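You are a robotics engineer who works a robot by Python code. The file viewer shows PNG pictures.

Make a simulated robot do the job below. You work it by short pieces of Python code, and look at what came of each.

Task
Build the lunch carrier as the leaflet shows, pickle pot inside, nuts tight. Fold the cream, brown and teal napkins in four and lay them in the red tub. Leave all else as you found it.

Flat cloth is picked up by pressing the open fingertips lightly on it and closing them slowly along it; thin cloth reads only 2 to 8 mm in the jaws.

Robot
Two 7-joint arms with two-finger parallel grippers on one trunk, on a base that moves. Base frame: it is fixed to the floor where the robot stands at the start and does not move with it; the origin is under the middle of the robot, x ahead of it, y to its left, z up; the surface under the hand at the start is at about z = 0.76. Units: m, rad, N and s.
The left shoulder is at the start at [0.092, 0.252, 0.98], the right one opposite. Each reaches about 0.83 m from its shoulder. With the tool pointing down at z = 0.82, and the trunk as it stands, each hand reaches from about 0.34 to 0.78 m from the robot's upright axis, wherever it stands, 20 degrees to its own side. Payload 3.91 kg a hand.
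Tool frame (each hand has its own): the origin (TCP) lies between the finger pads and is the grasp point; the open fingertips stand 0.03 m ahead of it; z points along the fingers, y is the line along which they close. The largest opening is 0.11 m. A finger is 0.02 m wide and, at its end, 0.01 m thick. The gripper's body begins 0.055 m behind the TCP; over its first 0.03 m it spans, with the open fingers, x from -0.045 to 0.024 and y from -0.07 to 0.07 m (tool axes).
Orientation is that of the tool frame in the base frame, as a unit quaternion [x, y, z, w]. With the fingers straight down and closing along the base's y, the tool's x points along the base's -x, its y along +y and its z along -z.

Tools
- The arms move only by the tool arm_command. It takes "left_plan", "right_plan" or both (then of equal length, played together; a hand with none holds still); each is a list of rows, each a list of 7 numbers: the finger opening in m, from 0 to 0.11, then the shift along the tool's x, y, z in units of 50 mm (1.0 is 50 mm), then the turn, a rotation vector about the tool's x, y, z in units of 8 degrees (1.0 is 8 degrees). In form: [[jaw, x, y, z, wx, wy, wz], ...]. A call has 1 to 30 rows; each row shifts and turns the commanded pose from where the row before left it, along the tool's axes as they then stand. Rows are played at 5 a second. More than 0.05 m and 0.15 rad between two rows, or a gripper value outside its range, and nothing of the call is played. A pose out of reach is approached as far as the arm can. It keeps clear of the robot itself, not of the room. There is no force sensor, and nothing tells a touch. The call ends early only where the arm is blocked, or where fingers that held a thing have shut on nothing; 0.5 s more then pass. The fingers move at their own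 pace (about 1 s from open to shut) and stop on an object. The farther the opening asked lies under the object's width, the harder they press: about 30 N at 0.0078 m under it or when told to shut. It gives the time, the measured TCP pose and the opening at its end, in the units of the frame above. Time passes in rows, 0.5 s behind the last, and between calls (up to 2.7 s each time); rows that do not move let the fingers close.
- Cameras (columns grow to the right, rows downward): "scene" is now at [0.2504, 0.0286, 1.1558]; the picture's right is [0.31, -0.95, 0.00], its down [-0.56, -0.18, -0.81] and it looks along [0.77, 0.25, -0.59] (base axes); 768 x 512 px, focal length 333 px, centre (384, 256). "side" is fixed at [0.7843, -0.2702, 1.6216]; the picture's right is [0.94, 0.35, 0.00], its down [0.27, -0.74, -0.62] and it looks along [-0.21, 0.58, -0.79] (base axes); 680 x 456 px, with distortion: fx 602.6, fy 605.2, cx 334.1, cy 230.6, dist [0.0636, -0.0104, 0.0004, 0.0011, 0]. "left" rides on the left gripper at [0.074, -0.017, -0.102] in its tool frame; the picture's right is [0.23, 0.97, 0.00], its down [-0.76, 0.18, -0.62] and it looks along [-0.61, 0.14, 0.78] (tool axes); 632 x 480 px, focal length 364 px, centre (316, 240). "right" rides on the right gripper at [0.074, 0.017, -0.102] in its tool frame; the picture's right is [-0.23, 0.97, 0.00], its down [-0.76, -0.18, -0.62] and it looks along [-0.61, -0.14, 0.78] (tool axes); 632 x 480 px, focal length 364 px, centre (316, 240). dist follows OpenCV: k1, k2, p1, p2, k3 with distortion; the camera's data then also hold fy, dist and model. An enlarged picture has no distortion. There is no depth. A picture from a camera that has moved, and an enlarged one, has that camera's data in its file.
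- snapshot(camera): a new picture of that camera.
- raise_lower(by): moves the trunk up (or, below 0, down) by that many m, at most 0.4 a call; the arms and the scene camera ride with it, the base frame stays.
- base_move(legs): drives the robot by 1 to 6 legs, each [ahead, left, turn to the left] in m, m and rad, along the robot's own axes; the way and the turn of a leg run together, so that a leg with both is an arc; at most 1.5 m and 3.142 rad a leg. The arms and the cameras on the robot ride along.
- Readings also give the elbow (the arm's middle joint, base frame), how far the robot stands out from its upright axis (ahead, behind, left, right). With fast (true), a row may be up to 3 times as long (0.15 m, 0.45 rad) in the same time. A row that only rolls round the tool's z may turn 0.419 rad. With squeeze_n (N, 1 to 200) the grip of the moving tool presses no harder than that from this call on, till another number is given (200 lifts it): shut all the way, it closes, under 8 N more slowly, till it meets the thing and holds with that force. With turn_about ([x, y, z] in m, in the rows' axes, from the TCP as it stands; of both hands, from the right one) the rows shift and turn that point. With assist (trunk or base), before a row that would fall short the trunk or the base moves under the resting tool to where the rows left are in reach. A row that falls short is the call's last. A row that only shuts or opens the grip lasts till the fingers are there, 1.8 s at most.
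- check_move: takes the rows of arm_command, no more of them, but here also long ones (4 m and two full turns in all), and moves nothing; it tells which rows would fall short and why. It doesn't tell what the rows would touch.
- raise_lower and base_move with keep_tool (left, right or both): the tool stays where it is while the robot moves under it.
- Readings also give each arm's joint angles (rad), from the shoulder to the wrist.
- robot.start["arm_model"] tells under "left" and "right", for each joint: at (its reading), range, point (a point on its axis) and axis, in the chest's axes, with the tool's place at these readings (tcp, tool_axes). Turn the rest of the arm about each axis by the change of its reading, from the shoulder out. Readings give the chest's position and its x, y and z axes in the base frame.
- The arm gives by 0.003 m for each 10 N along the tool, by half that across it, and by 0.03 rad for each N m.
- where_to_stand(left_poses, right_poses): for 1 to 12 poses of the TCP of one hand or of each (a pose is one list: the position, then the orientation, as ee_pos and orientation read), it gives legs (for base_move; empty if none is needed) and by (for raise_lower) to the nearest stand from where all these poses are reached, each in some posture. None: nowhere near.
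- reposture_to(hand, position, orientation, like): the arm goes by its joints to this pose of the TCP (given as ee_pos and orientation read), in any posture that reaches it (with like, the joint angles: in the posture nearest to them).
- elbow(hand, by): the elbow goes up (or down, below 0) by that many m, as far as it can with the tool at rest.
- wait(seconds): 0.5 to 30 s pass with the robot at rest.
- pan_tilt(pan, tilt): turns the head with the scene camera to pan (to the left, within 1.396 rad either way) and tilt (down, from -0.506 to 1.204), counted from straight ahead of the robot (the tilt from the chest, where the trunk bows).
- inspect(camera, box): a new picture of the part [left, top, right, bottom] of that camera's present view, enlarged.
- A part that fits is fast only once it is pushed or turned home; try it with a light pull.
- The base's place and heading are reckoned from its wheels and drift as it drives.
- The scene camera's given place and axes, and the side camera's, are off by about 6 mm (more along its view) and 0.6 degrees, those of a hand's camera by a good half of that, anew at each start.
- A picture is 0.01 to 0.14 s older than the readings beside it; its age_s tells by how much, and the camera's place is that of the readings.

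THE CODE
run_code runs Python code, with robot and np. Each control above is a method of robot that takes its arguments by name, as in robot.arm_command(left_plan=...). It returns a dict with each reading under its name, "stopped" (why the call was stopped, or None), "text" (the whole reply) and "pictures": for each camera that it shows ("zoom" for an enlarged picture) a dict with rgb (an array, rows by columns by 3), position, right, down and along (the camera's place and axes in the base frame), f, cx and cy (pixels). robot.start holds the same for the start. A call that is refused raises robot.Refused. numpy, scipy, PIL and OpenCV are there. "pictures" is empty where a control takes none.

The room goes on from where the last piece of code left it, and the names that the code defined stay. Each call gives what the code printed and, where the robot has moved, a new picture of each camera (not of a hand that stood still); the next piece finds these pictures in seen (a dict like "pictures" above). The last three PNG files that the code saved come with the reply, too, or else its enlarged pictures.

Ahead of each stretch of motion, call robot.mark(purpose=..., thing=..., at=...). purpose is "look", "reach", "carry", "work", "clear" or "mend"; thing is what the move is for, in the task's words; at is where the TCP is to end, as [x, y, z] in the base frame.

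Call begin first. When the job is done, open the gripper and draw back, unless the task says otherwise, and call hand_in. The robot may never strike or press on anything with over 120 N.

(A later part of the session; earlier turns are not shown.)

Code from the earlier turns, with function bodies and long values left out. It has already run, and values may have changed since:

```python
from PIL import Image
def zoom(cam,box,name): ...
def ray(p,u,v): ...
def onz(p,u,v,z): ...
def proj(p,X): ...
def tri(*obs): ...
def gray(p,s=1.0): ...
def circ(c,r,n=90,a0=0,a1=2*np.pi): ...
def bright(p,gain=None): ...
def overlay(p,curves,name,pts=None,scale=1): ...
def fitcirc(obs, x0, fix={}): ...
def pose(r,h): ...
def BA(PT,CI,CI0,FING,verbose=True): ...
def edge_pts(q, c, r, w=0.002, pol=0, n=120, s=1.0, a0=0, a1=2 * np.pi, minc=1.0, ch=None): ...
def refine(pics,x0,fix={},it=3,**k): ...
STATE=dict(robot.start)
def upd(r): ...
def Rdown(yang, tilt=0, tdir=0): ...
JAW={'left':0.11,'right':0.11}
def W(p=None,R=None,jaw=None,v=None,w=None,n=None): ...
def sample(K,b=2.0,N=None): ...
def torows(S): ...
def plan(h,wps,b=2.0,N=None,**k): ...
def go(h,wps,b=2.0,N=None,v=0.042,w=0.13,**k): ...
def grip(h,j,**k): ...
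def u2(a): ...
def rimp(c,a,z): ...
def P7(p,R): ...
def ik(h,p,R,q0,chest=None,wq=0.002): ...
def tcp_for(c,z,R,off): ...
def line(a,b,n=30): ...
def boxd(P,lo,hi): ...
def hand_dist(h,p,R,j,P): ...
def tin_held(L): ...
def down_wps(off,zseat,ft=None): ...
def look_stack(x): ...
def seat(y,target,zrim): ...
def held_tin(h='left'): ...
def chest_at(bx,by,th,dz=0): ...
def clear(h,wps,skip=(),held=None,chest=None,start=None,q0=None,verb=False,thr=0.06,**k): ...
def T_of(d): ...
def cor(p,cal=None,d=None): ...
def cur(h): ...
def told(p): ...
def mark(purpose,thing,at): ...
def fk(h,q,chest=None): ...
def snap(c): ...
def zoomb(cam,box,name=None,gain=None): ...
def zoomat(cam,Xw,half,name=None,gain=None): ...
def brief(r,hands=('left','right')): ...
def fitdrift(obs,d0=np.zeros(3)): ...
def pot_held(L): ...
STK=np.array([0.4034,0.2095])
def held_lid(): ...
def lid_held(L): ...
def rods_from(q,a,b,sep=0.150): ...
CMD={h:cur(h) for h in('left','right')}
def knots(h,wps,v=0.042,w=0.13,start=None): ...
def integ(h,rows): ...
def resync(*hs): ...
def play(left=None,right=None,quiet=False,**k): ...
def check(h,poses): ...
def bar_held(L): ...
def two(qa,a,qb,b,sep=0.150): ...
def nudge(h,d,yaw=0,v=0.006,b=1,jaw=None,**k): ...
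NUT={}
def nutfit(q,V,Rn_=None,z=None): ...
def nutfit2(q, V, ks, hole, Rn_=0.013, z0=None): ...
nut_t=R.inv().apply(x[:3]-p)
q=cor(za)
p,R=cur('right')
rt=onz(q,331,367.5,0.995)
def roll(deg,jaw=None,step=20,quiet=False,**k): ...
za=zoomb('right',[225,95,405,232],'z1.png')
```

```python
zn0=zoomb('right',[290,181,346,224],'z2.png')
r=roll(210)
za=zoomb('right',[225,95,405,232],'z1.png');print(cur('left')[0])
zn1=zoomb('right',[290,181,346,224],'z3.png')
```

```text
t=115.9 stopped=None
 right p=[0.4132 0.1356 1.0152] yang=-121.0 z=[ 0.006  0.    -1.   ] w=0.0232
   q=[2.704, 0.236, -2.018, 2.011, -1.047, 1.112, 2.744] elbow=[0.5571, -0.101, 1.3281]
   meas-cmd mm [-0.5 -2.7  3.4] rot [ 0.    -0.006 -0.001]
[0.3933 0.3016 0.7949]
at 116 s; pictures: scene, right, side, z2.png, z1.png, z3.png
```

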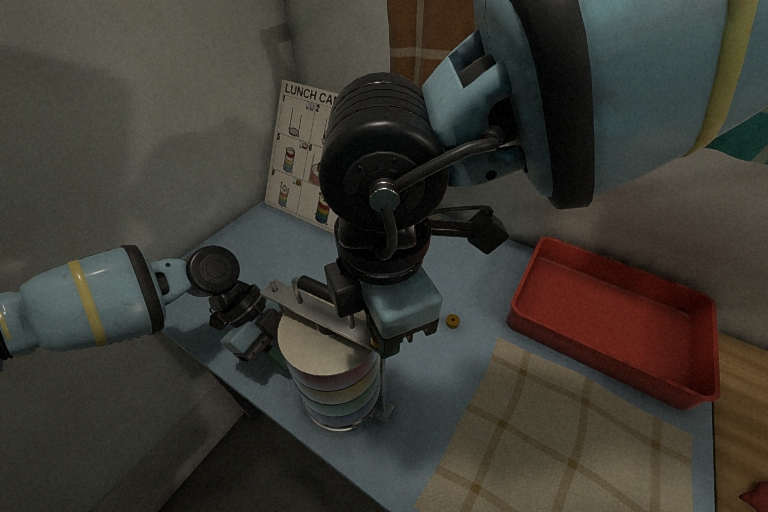

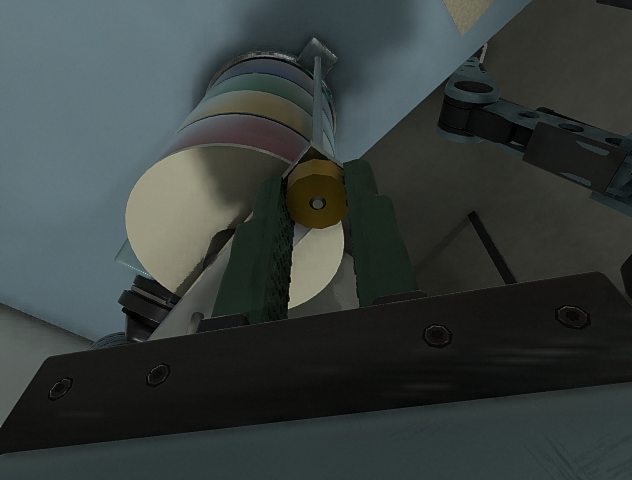

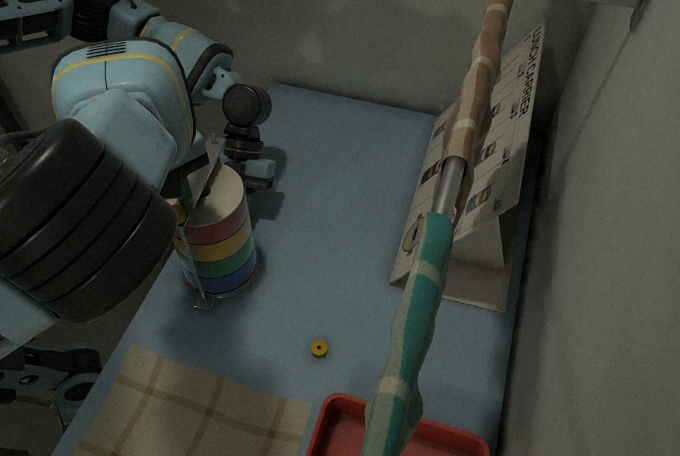

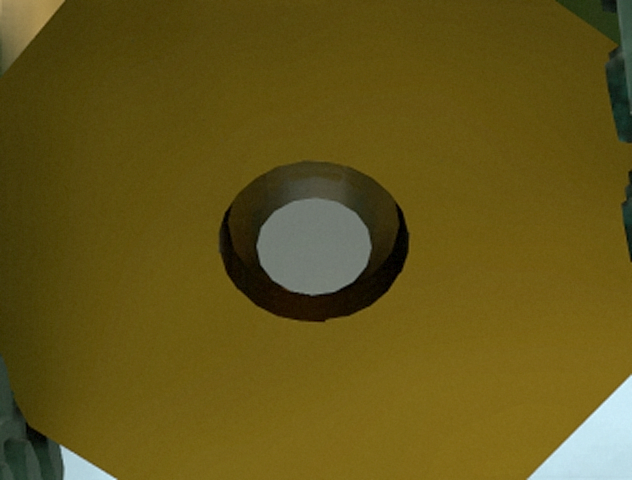

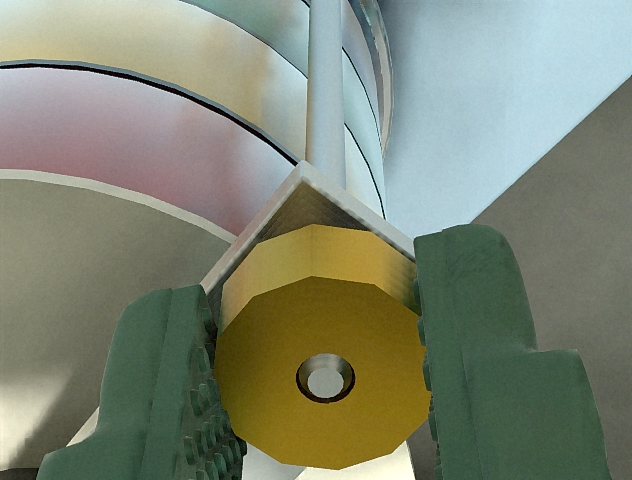

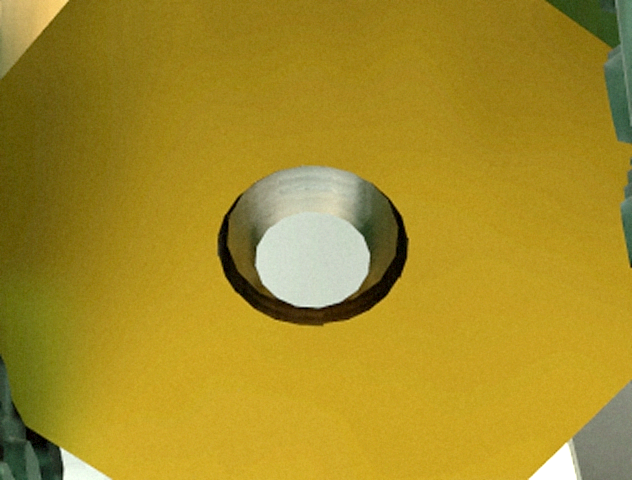

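```python
def stroke(back=300,fwd=300,sq=40):
    nb=int(np.ceil(back/23.9));nf=int(np.ceil(fwd/23.9))
    rows=[[0.032,0,0,0,0,0,0]]+[[0.032,0,0,0,0,0,-back/nb/8]]*nb+[[0.032,0,0,0,0,0,0]]+[[0.012,0,0,0,0,0,0]]+[[0.012,0,0,0,0,0,fwd/nf/8]]*nf
    return play(right=rows,squeeze_n=sq)
r=stroke()
za=zoomb('right',[225,95,405,232],'z1.png');print(cur('left')[0])
zn1=zoomb('right',[290,181,346,224],'z3.png')
```

```text
t=122.8 stopped=None
 right p=[0.4132 0.1357 1.0117] yang=-120.9 z=[ 0.006  0.    -1.   ] w=0.0246
   q=[2.698, 0.234, -2.025, 2.014, -1.054, 1.105, 2.745] elbow=[0.557, -0.099, 1.327]
   meas-cmd mm [-0.5 -2.6 -0.1] rot [ 0.    -0.006  0.002]
[0.3932 0.3016 0.7949]
at 123 s; pictures: scene, right, side, z1.png, z3.png
```

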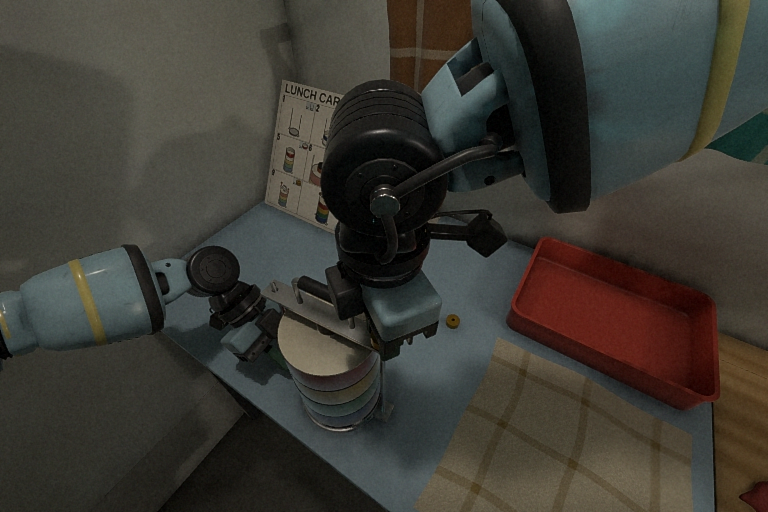

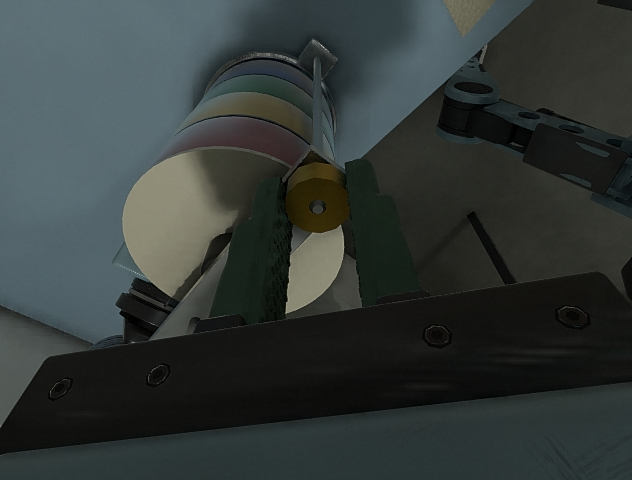

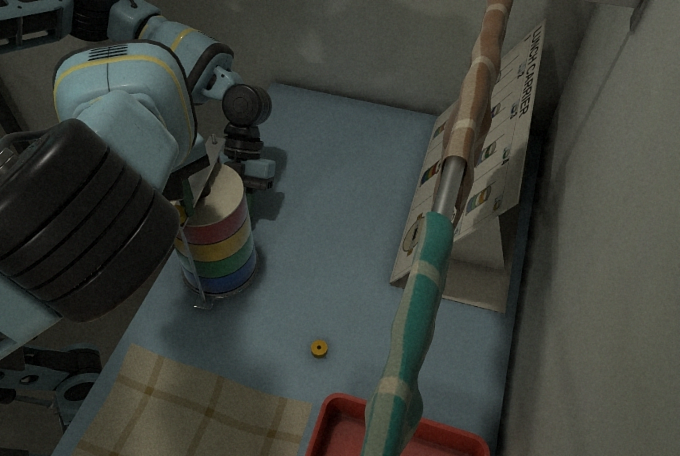

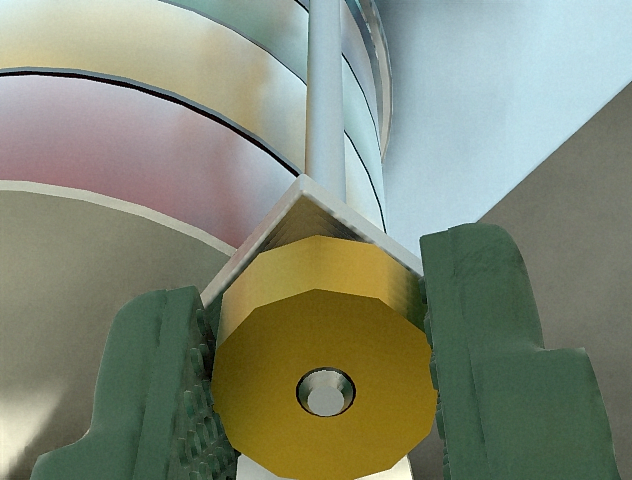

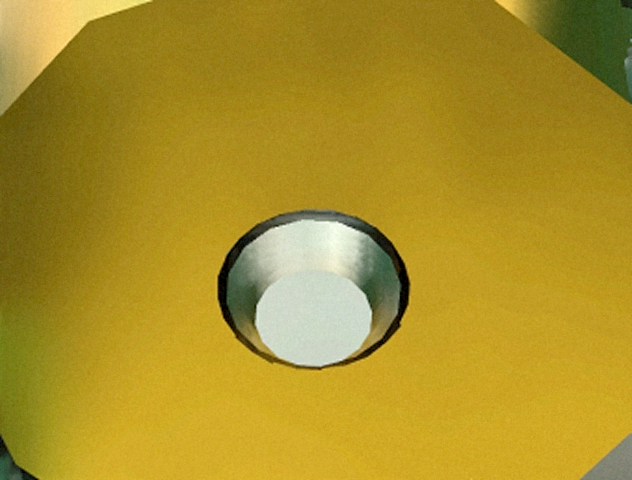

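```python
r=stroke()
za=zoomb('right',[225,95,405,232],'z1.png');print(cur('left')[0])
zn1=zoomb('right',[290,184,346,227],'z3.png')
```

```text
t=129.9 stopped=None
 right p=[0.4132 0.1357 1.012 ] yang=-121.0 z=[ 0.004  0.001 -1.   ] w=0.0246
   q=[2.693, 0.239, -2.012, 2.014, -1.061, 1.115, 2.754] elbow=[0.5588, -0.1002, 1.325]
   meas-cmd mm [-0.5 -2.6  0.2] rot [ 0.001 -0.004 -0.001]
[0.3932 0.3016 0.7949]
at 130 s; pictures: scene, side, z1.png, z3.png
```

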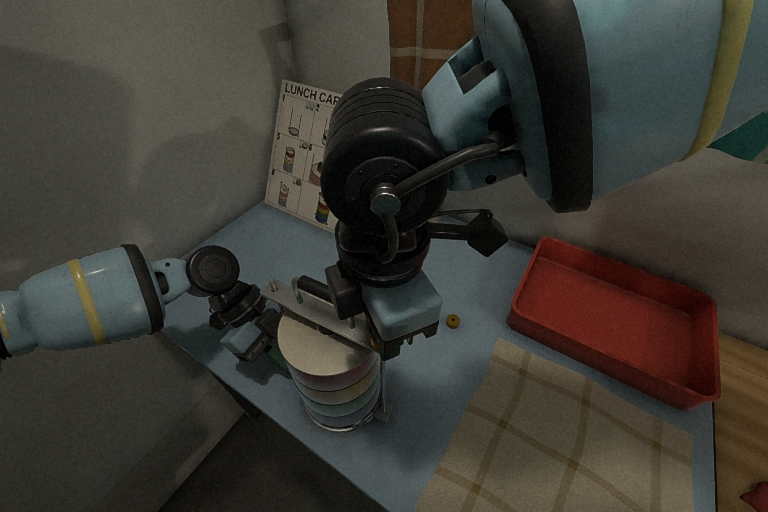

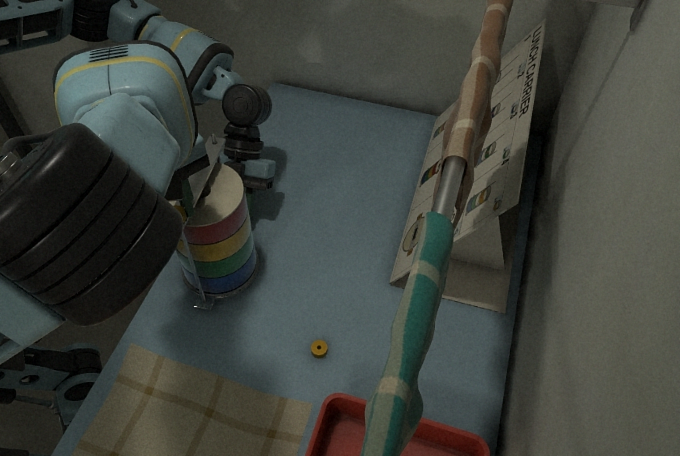

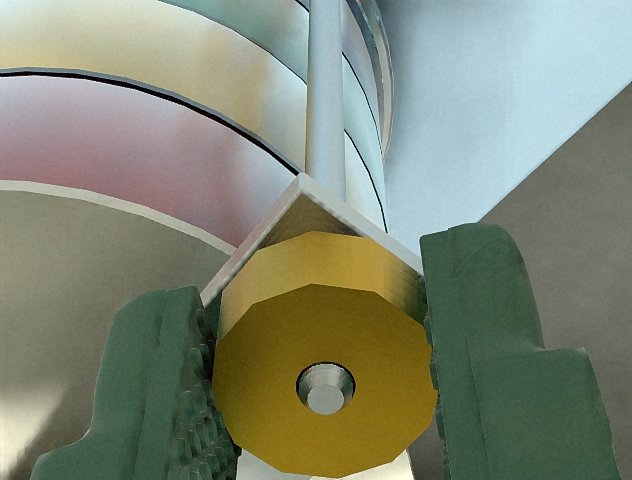

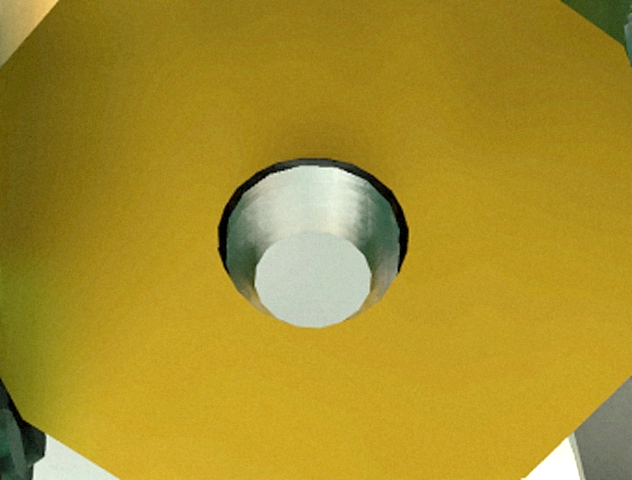

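```python
r=stroke()
za=zoomb('right',[225,95,405,232],'z1.png');print(cur('left')[0])
zn1=zoomb('right',[290,184,346,227],'z3.png')
zs=zoomat('scene',np.r_[STK,0.99],100,'z2.png')
```

```text
t=137.0 stopped=None
 right p=[0.413  0.1358 1.012 ] yang=-121.1 z=[ 0.007  0.002 -1.   ] w=0.0232
   q=[2.669, 0.248, -1.993, 2.014, -1.084, 1.134, 2.772] elbow=[0.5628, -0.099, 1.32]
   meas-cmd mm [-0.7 -2.5  0.2] rot [ 0.002 -0.007 -0.002]
[0.3932 0.3016 0.7949]
at 137 s; pictures: scene, side, z1.png, z3.png, z2.png
```

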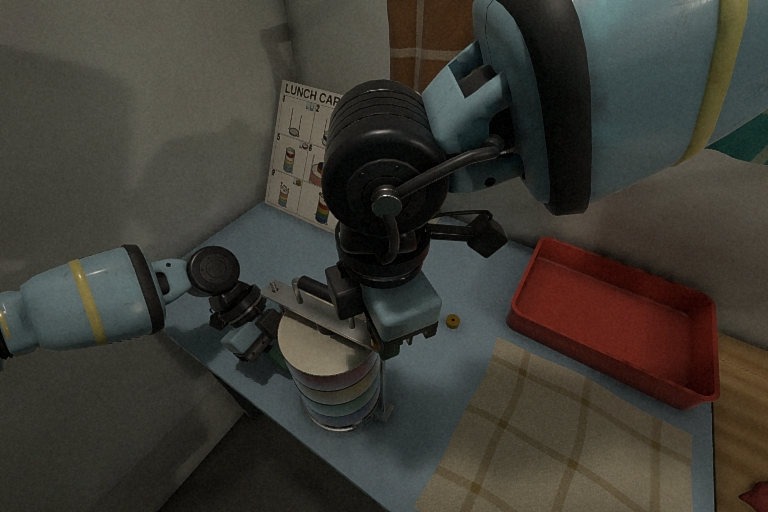

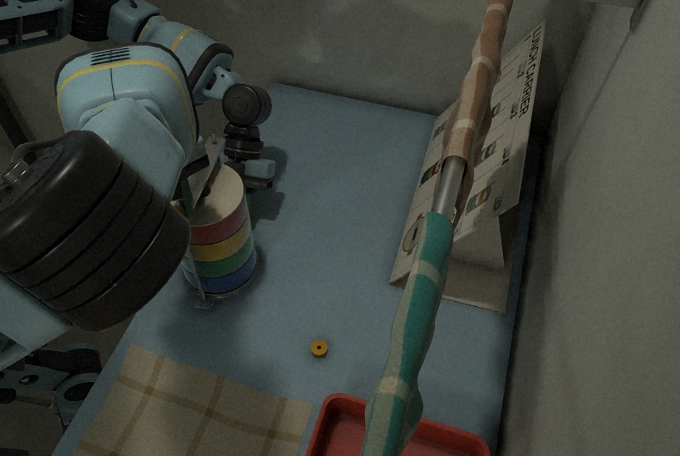

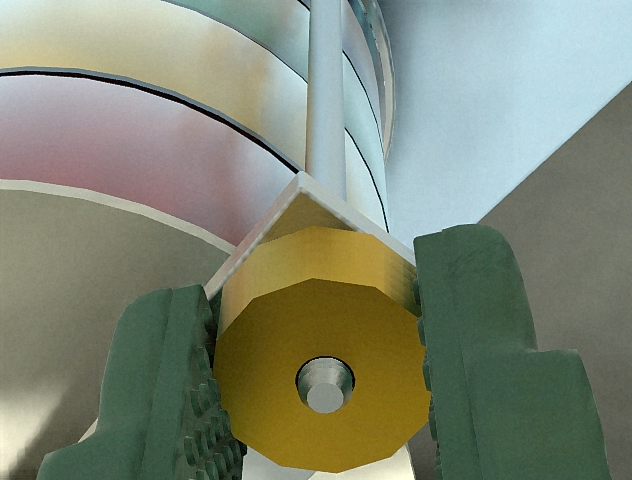

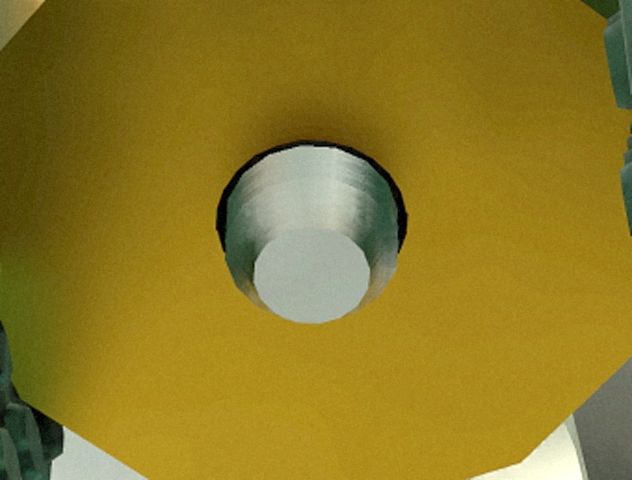

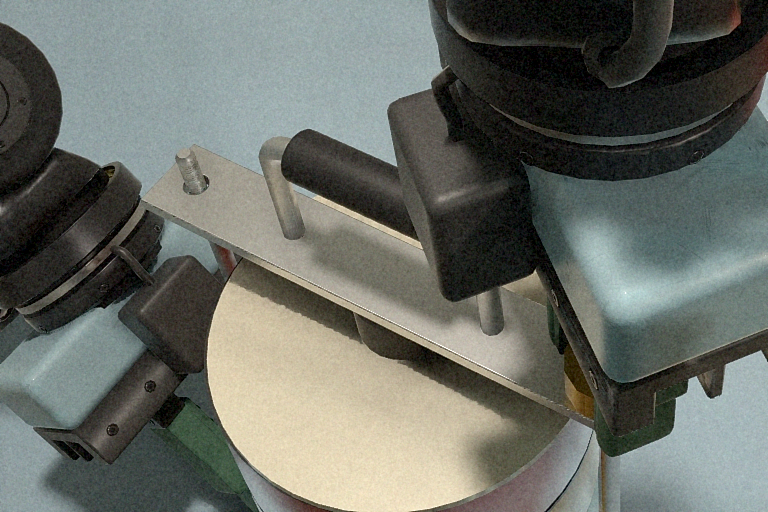

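```python
r=stroke(300,150)
za=zoomb('right',[225,95,405,232],'z1.png');print(cur('left')[0])
zn1=zoomb('right',[290,184,346,227],'z3.png')
zs=zoomat('scene',np.r_[STK,0.99],100,'z2.png')
```

```text
t=142.7 stopped=None
 right p=[0.4128 0.1359 1.0122] yang=29.1 z=[ 0.008  0.002 -1.   ] w=0.0246
   q=[2.391, 0.326, -1.698, 2.014, -1.285, 1.424, 0.271] elbow=[0.6041, -0.0953, 1.2391]
   meas-cmd mm [-0.9 -2.4  0.4] rot [ 0.002 -0.008  0.002]
[0.3932 0.3016 0.7949]
at 143 s; pictures: scene, right, side, z1.png, z3.png, z2.png
```

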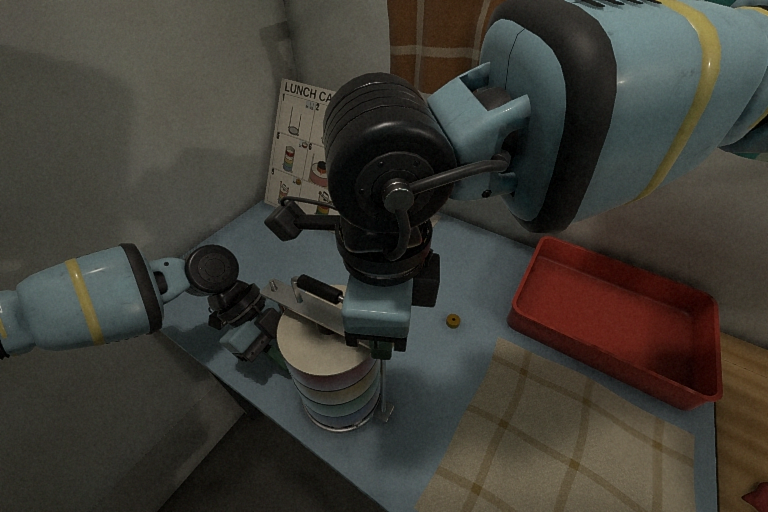

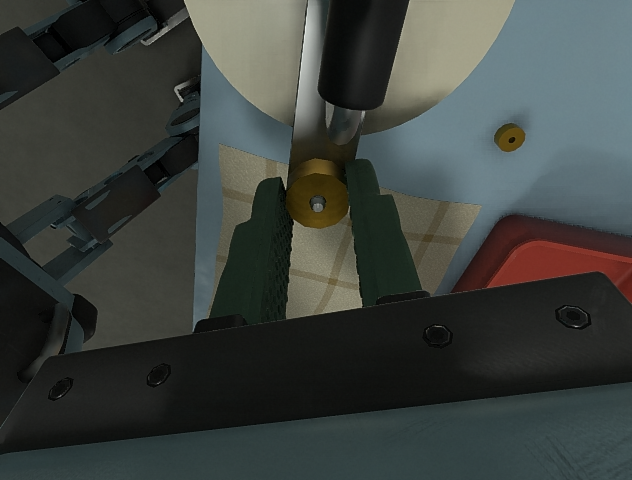

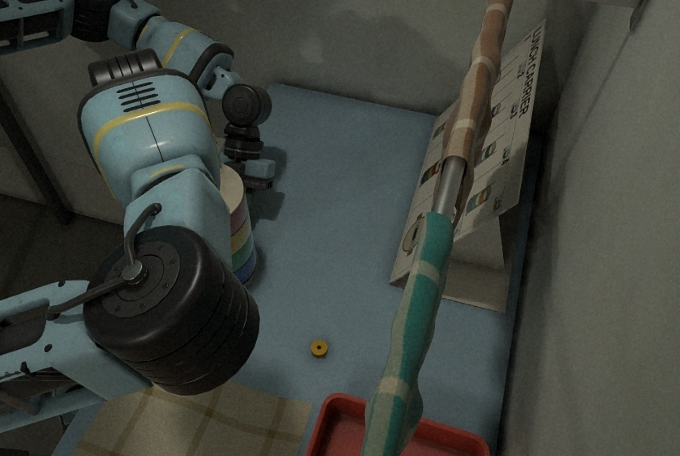

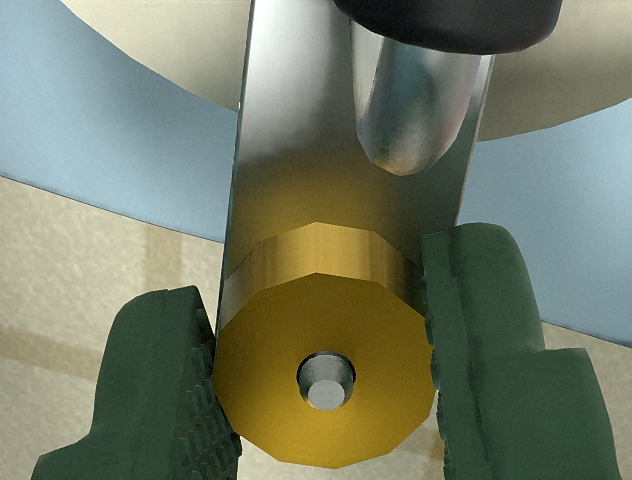

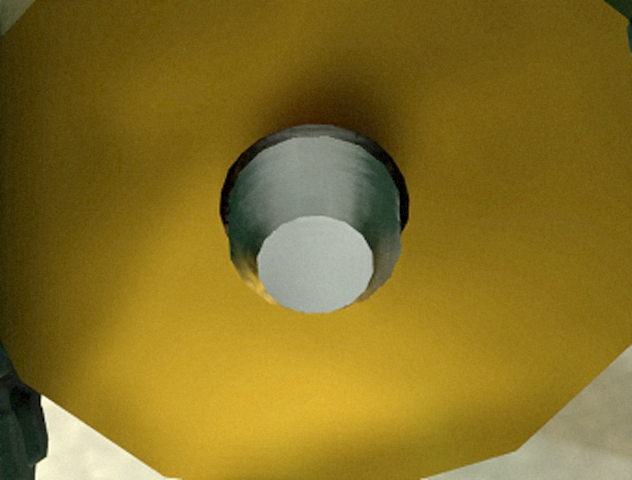

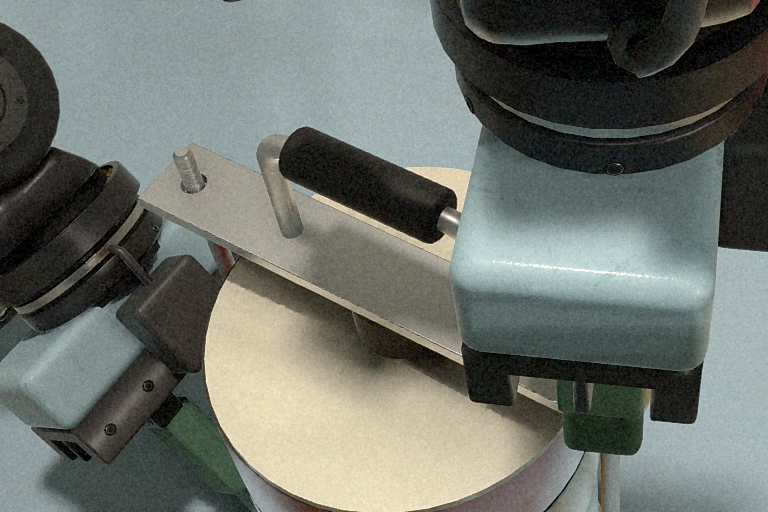

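```python
r=roll(90,step=15)
za=zoomb('right',[225,95,405,232],'z1.png');print(cur('left')[0])
zn1=zoomb('right',[290,184,346,227],'z3.png')
zs=zoomat('scene',np.r_[STK,0.99],100,'z2.png')
```

```text
t=144.3 stopped=None
 right p=[0.4128 0.1358 1.012 ] yang=-61.0 z=[ 0.006 -0.    -1.   ] w=0.0246
   q=[2.534, 0.293, -1.857, 2.012, -1.187, 1.271, 1.787] elbow=[0.5861, -0.098, 1.283]
   meas-cmd mm [-0.9 -2.5  0.2] rot [-0.    -0.006  0.001]
[0.3932 0.3016 0.7949]
at 144 s; pictures: scene, right, side, z1.png, z3.png, z2.png
```

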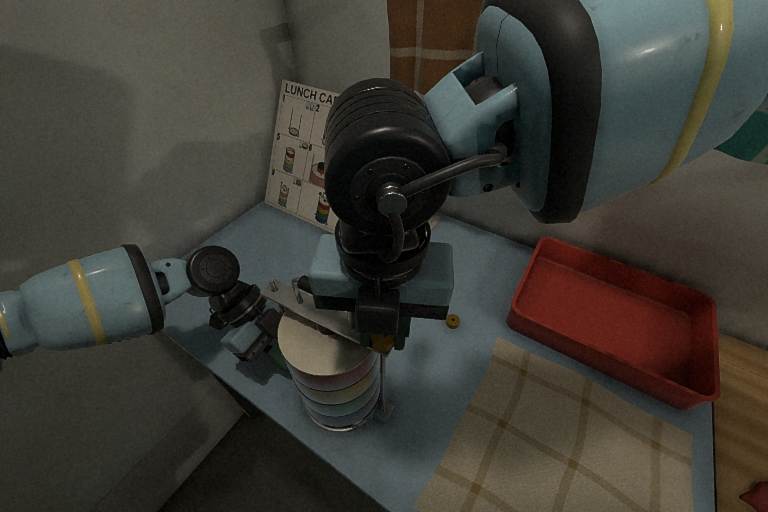

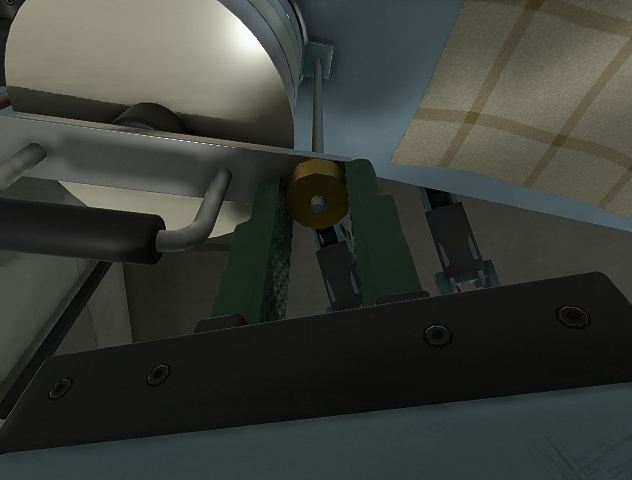

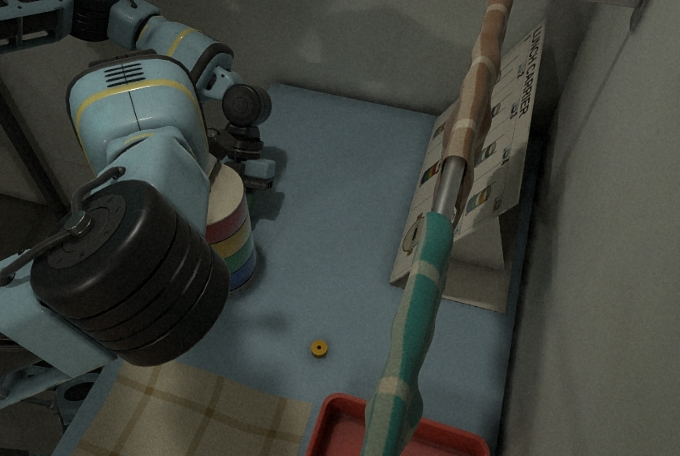

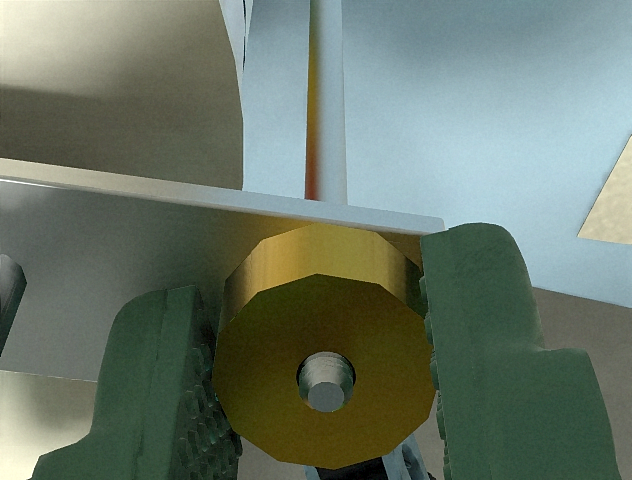

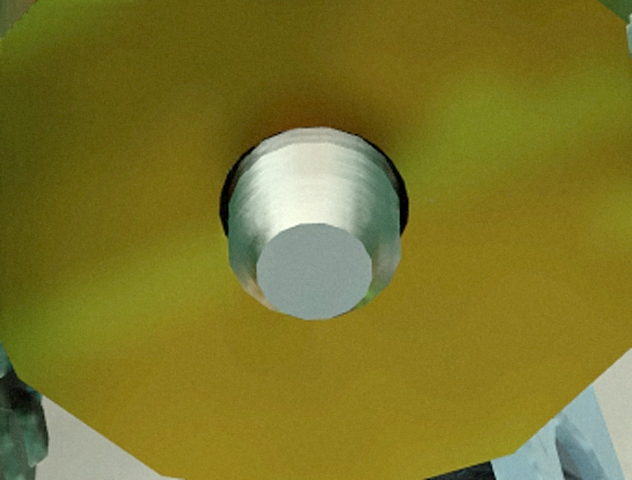

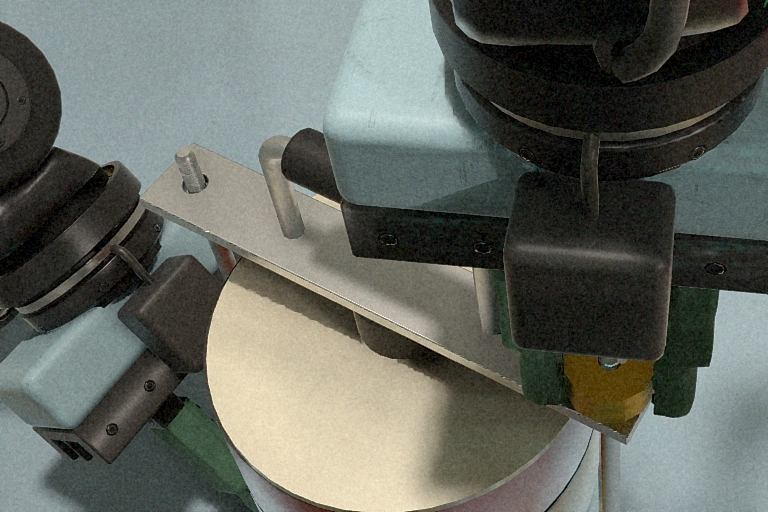

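```python
zL0=zoomat('scene',np.r_[0.3935,0.2824,0.988],26,'z2.png')
r=roll(60,step=12)
za=zoomb('right',[225,95,405,232]);print(cur('left')[0])
zn1=zoomb('right',[290,184,346,227])
Image.fromarray(np.concatenate([bright(za),bright(zn1)],1)).save('z1.png')
zL1=zoomat('scene',np.r_[0.3935,0.2824,0.988],26,'z3.png')
```

```text
t=145.6 stopped=None
 right p=[0.413  0.1359 1.012 ] yang=-121.0 z=[ 0.006 -0.002 -1.   ] w=0.0244
   q=[2.66, 0.248, -1.988, 2.012, -1.087, 1.141, 2.772] elbow=[0.5641, -0.0989, 1.3181]
   meas-cmd mm [-0.7 -2.4  0.2] rot [-0.002 -0.006 -0.001]
[0.3932 0.3016 0.7949]
at 146 s; pictures: scene, right, side, z2.png, z1.png, z3.png
```

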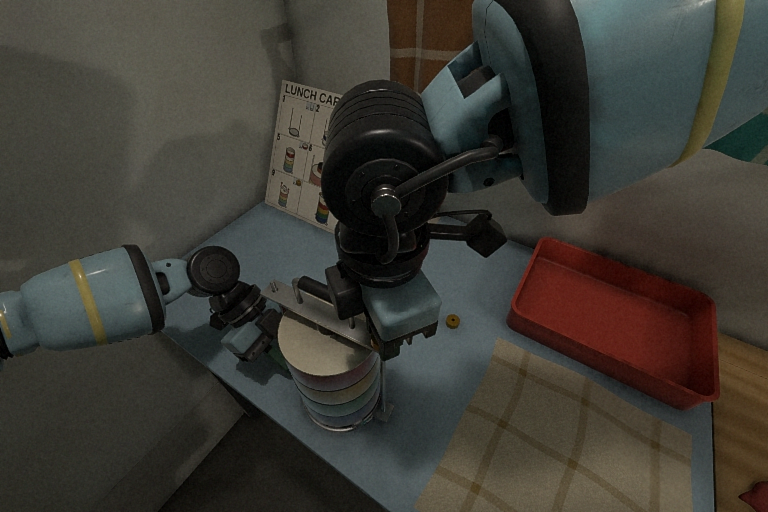

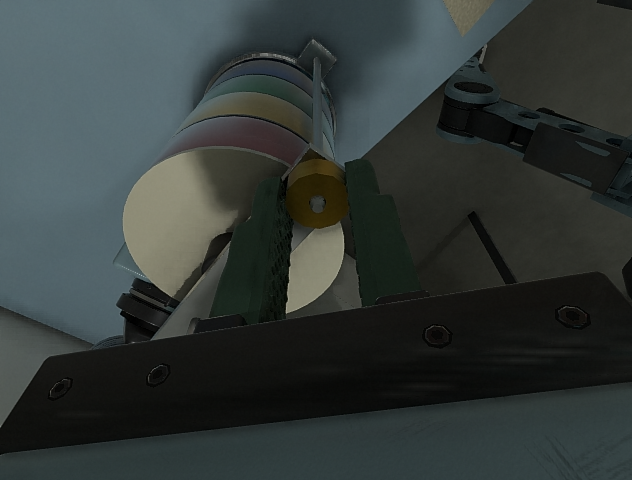

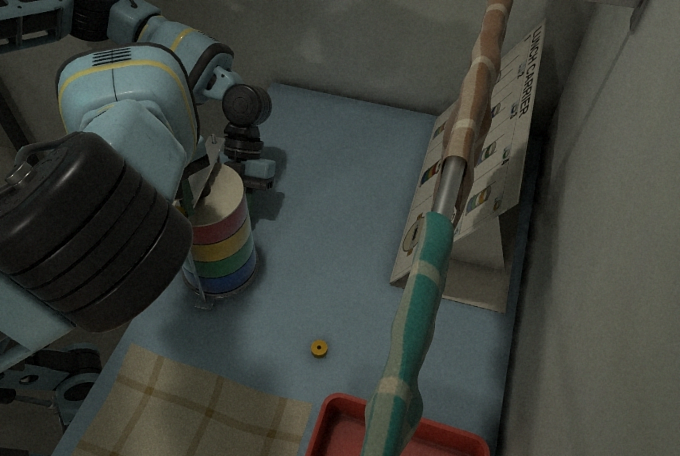

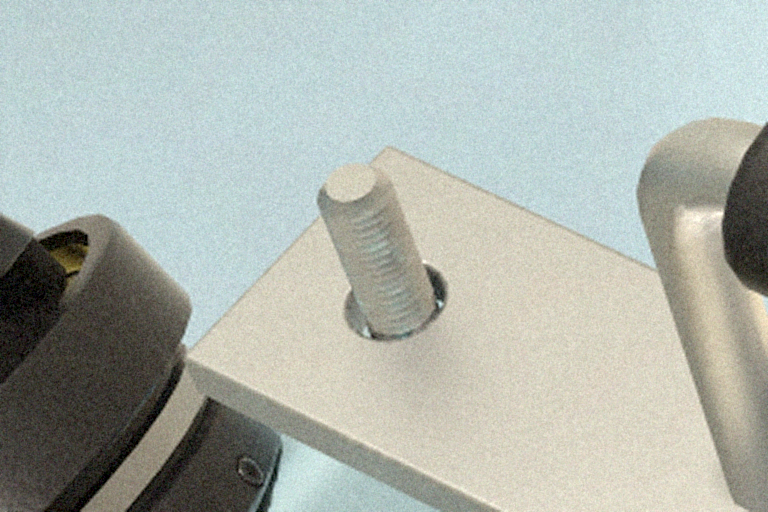

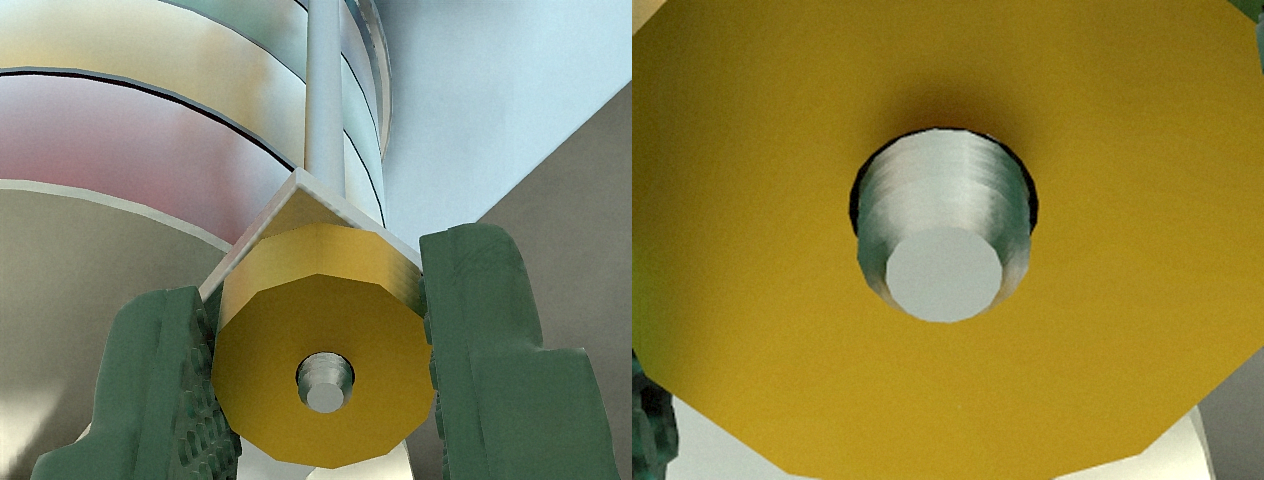

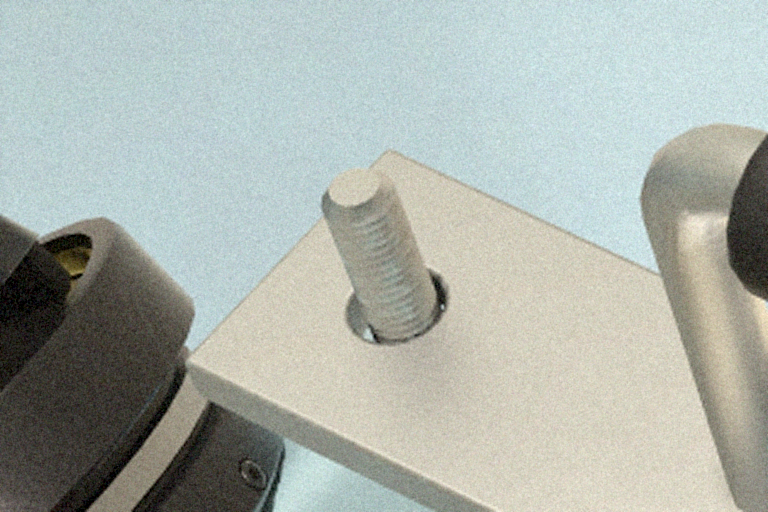

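```python
r=stroke(300,120)
def nutlook():
    za=zoomb('right',[225,95,405,232]);zn1=zoomb('right',[290,184,346,227])
    Image.fromarray(np.concatenate([bright(za),bright(zn1)],1)).save('z1.png');print('left',cur('left')[0],STATE['left_width'])
nutlook()
zL1=zoomat('scene',np.r_[0.3935,0.2824,0.988],26,'z3.png')
```

```text
t=151.2 stopped=None
 right p=[0.4127 0.1362 1.012 ] yang=59.1 z=[ 0.009  0.002 -1.   ] w=0.0248
   q=[2.347, 0.328, -1.662, 2.014, -1.312, 1.463, -0.243] elbow=[0.6069, -0.093, 1.2287]
   meas-cmd mm [-1.  -2.2  0.2] rot [ 0.002 -0.009  0.002]
left [0.3932 0.3016 0.7949] 0.0278
at 151 s; pictures: scene, right, side, z1.png, z3.png
```

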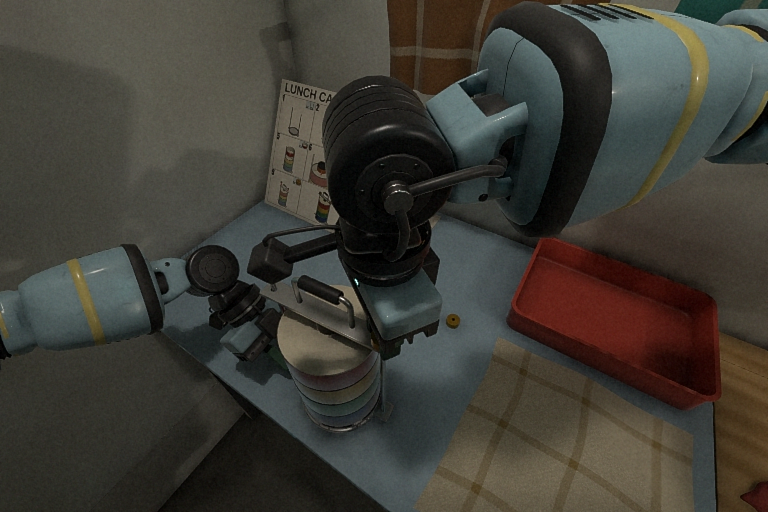

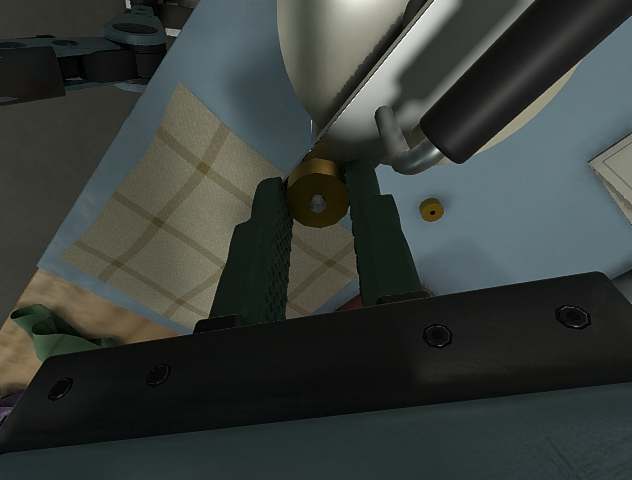

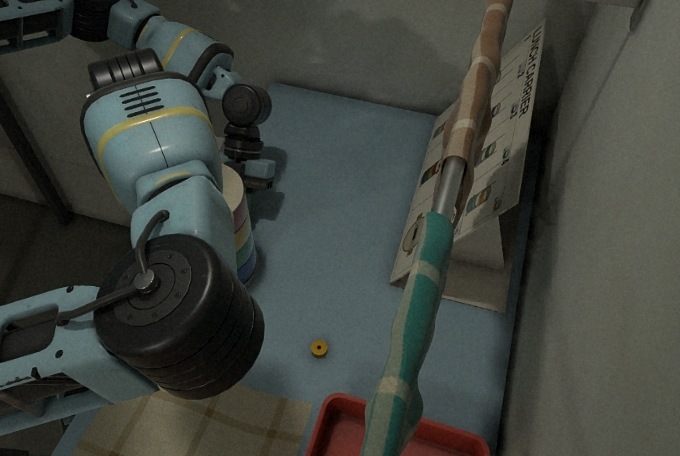

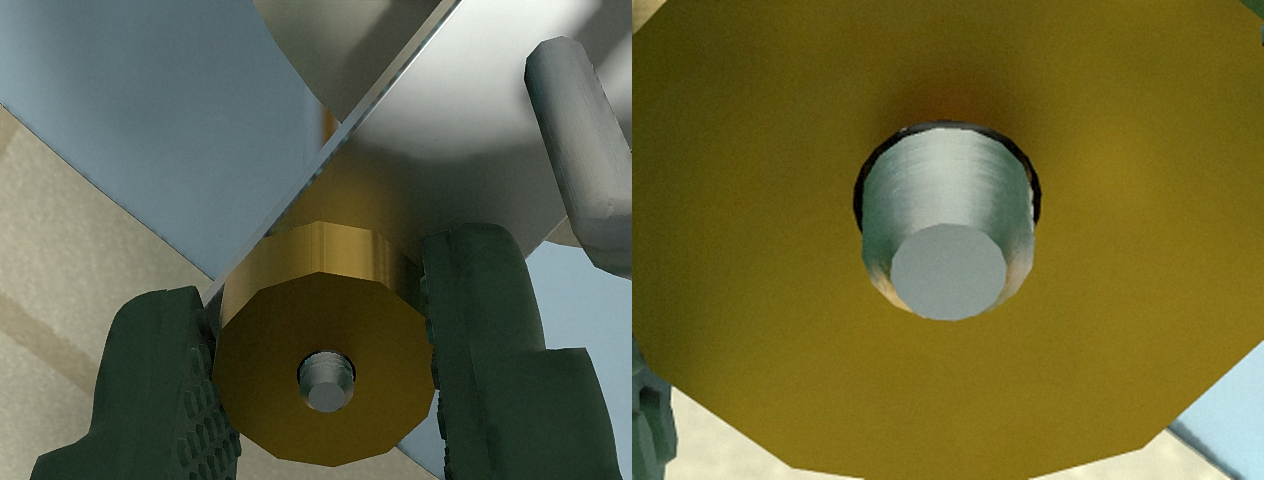

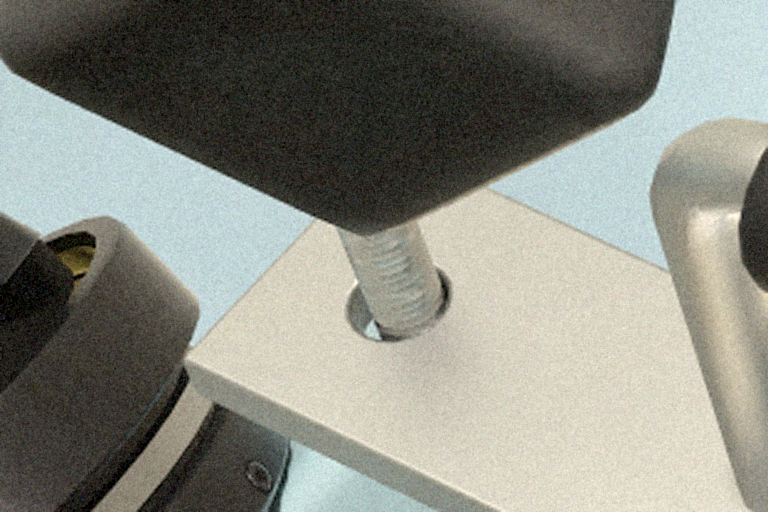

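```python
p,R=cur('right');pc,Rc=CMD['right'];err=p-pc
Rn=Rdown(122.1)
g=np.r_[NUT['n1'][0][:2]+[-0.0015,0],0.7875]
wps=[W(pc+[0,0,0.05],v=0.025),W([0.5,0.125,1.06],Rdown(82)),W([0.6,0.12,0.93],Rdown(108)),W(g+[0,0,0.033],Rn,0.04)]
JAW['right']=0.032
clear('right',wps+[W(g)],skip=('table',))
mark("clear","first nut",pc+[0,0,0.05])
grip('right',0.032,quiet=True)
mark("reach","second nut",g)
r=go('right',wps)
za=zoomat('right',NUT['n1'][0],60,'z1.png')
zB_=zoomat('scene',np.r_[STK,0.99],100,'z3.png')
```

```text
14 rows {'rodR': (0.011, 'f', 1), 'hang': (0.041, 'arm', 11), 'tub': (0.023, 'body', 14), 'stack': (0.027, 'f', 0), 'handle': (0.013, 'f', 1)} q end [ 1.9   0.57 -1.84  1.58 -1.71  1.23 -1.94] ik err 0.000
t=154.9 stopped=None
 right p=[0.6167 0.1188 0.8209] yang=122.5 z=[ 0.005  0.004 -1.   ] w=0.0405
   q=[1.922, 0.593, -1.782, 1.634, -1.693, 1.3, -1.937] elbow=[0.6449, -0.17, 1.096]
   meas-cmd mm [-0.9 -0.3  0.4] rot [ 0.004 -0.005  0.007]
at 155 s; pictures: scene, right, side, z1.png, z3.png
```

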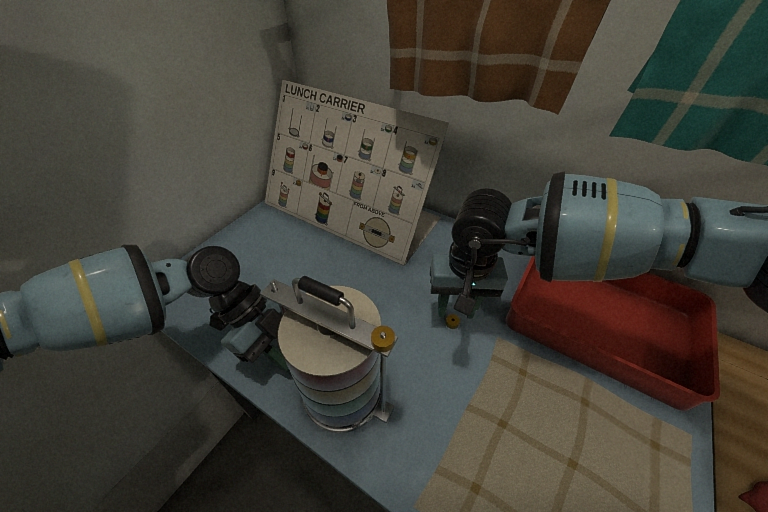

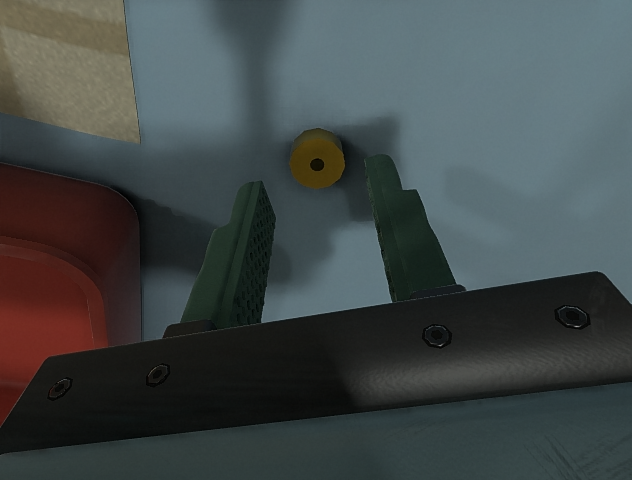

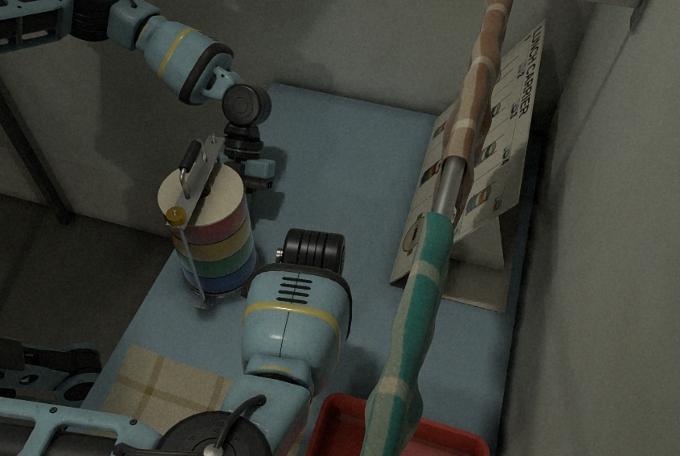

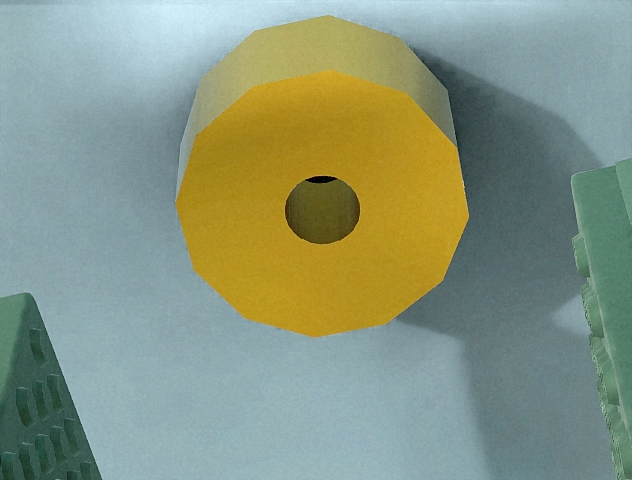

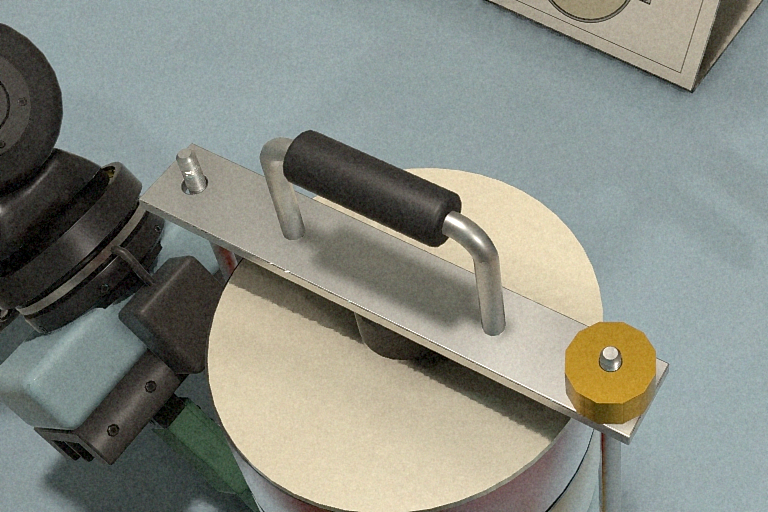

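```python
Va=[(330,70),(402,92),(453,146),(469,213),(444,280),(388,324),(315,337),(245,317),(194,269),(176,204),(194,137),(253,87)]
cN1,_,ang=nutfit(cor(za),Va,0.013);print(cN1,ang)
p,R=cur('right')
d=np.r_[cN1[:2],cN1[2]-0.012+0.0025+0.03]-p;print(d)
pc,Rc=CMD['right']
r=play(right=plan('right',[W(pc+d,jaw=0.036,v=0.015)],b=1.5)+[[0.012,0,0,0,0,0,0]],squeeze_n=40)
za=zoomb('right',[225,95,405,232],'z1.png')
p,R=CMD['right']
LT=np.array([0.3945,0.2858,0.995])
Rs=Rdown(191)
wps=[W(p+[0,0,0.04],v=0.03),W([0.58,0.16,0.96],Rdown(146)),W([0.5,0.235,1.07],Rdown(172)),W(LT+[0,0,0.0325+0.038],Rs)]
clear('right',wps,skip=('table',))
check('right',[(k['p'],k['R'] or R) for k in wps]+[(LT+[0,0,0.017],Rs)])
```

```text
[0.6174 0.1189 0.7669] -13.323339062821335
[ 0.0007  0.0001 -0.0335]
t=156.6 stopped=None
 right p=[0.6177 0.1186 0.7876] yang=122.5 z=[ 0.004  0.001 -1.   ] w=0.0232
   q=[1.878, 0.571, -1.82, 1.585, -1.723, 1.237, -1.948] elbow=[0.6419, -0.164, 1.0818]
   meas-cmd mm [-0.6 -0.6  0.6] rot [ 0.001 -0.004  0.007]
13 rows {'rodL': (0.038, 'f', 13), 'hang': (0.044, 'arm', 3), 'tub': (0.023, 'body', 0), 'handle': (0.023, 'f', 12)} q end [ 2.28 -0.08 -1.51  1.3  -1.35  1.67 -2.8 ] ik err 0.000
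every row is in reach
at 157 s; pictures: scene, right, side, z1.png
```

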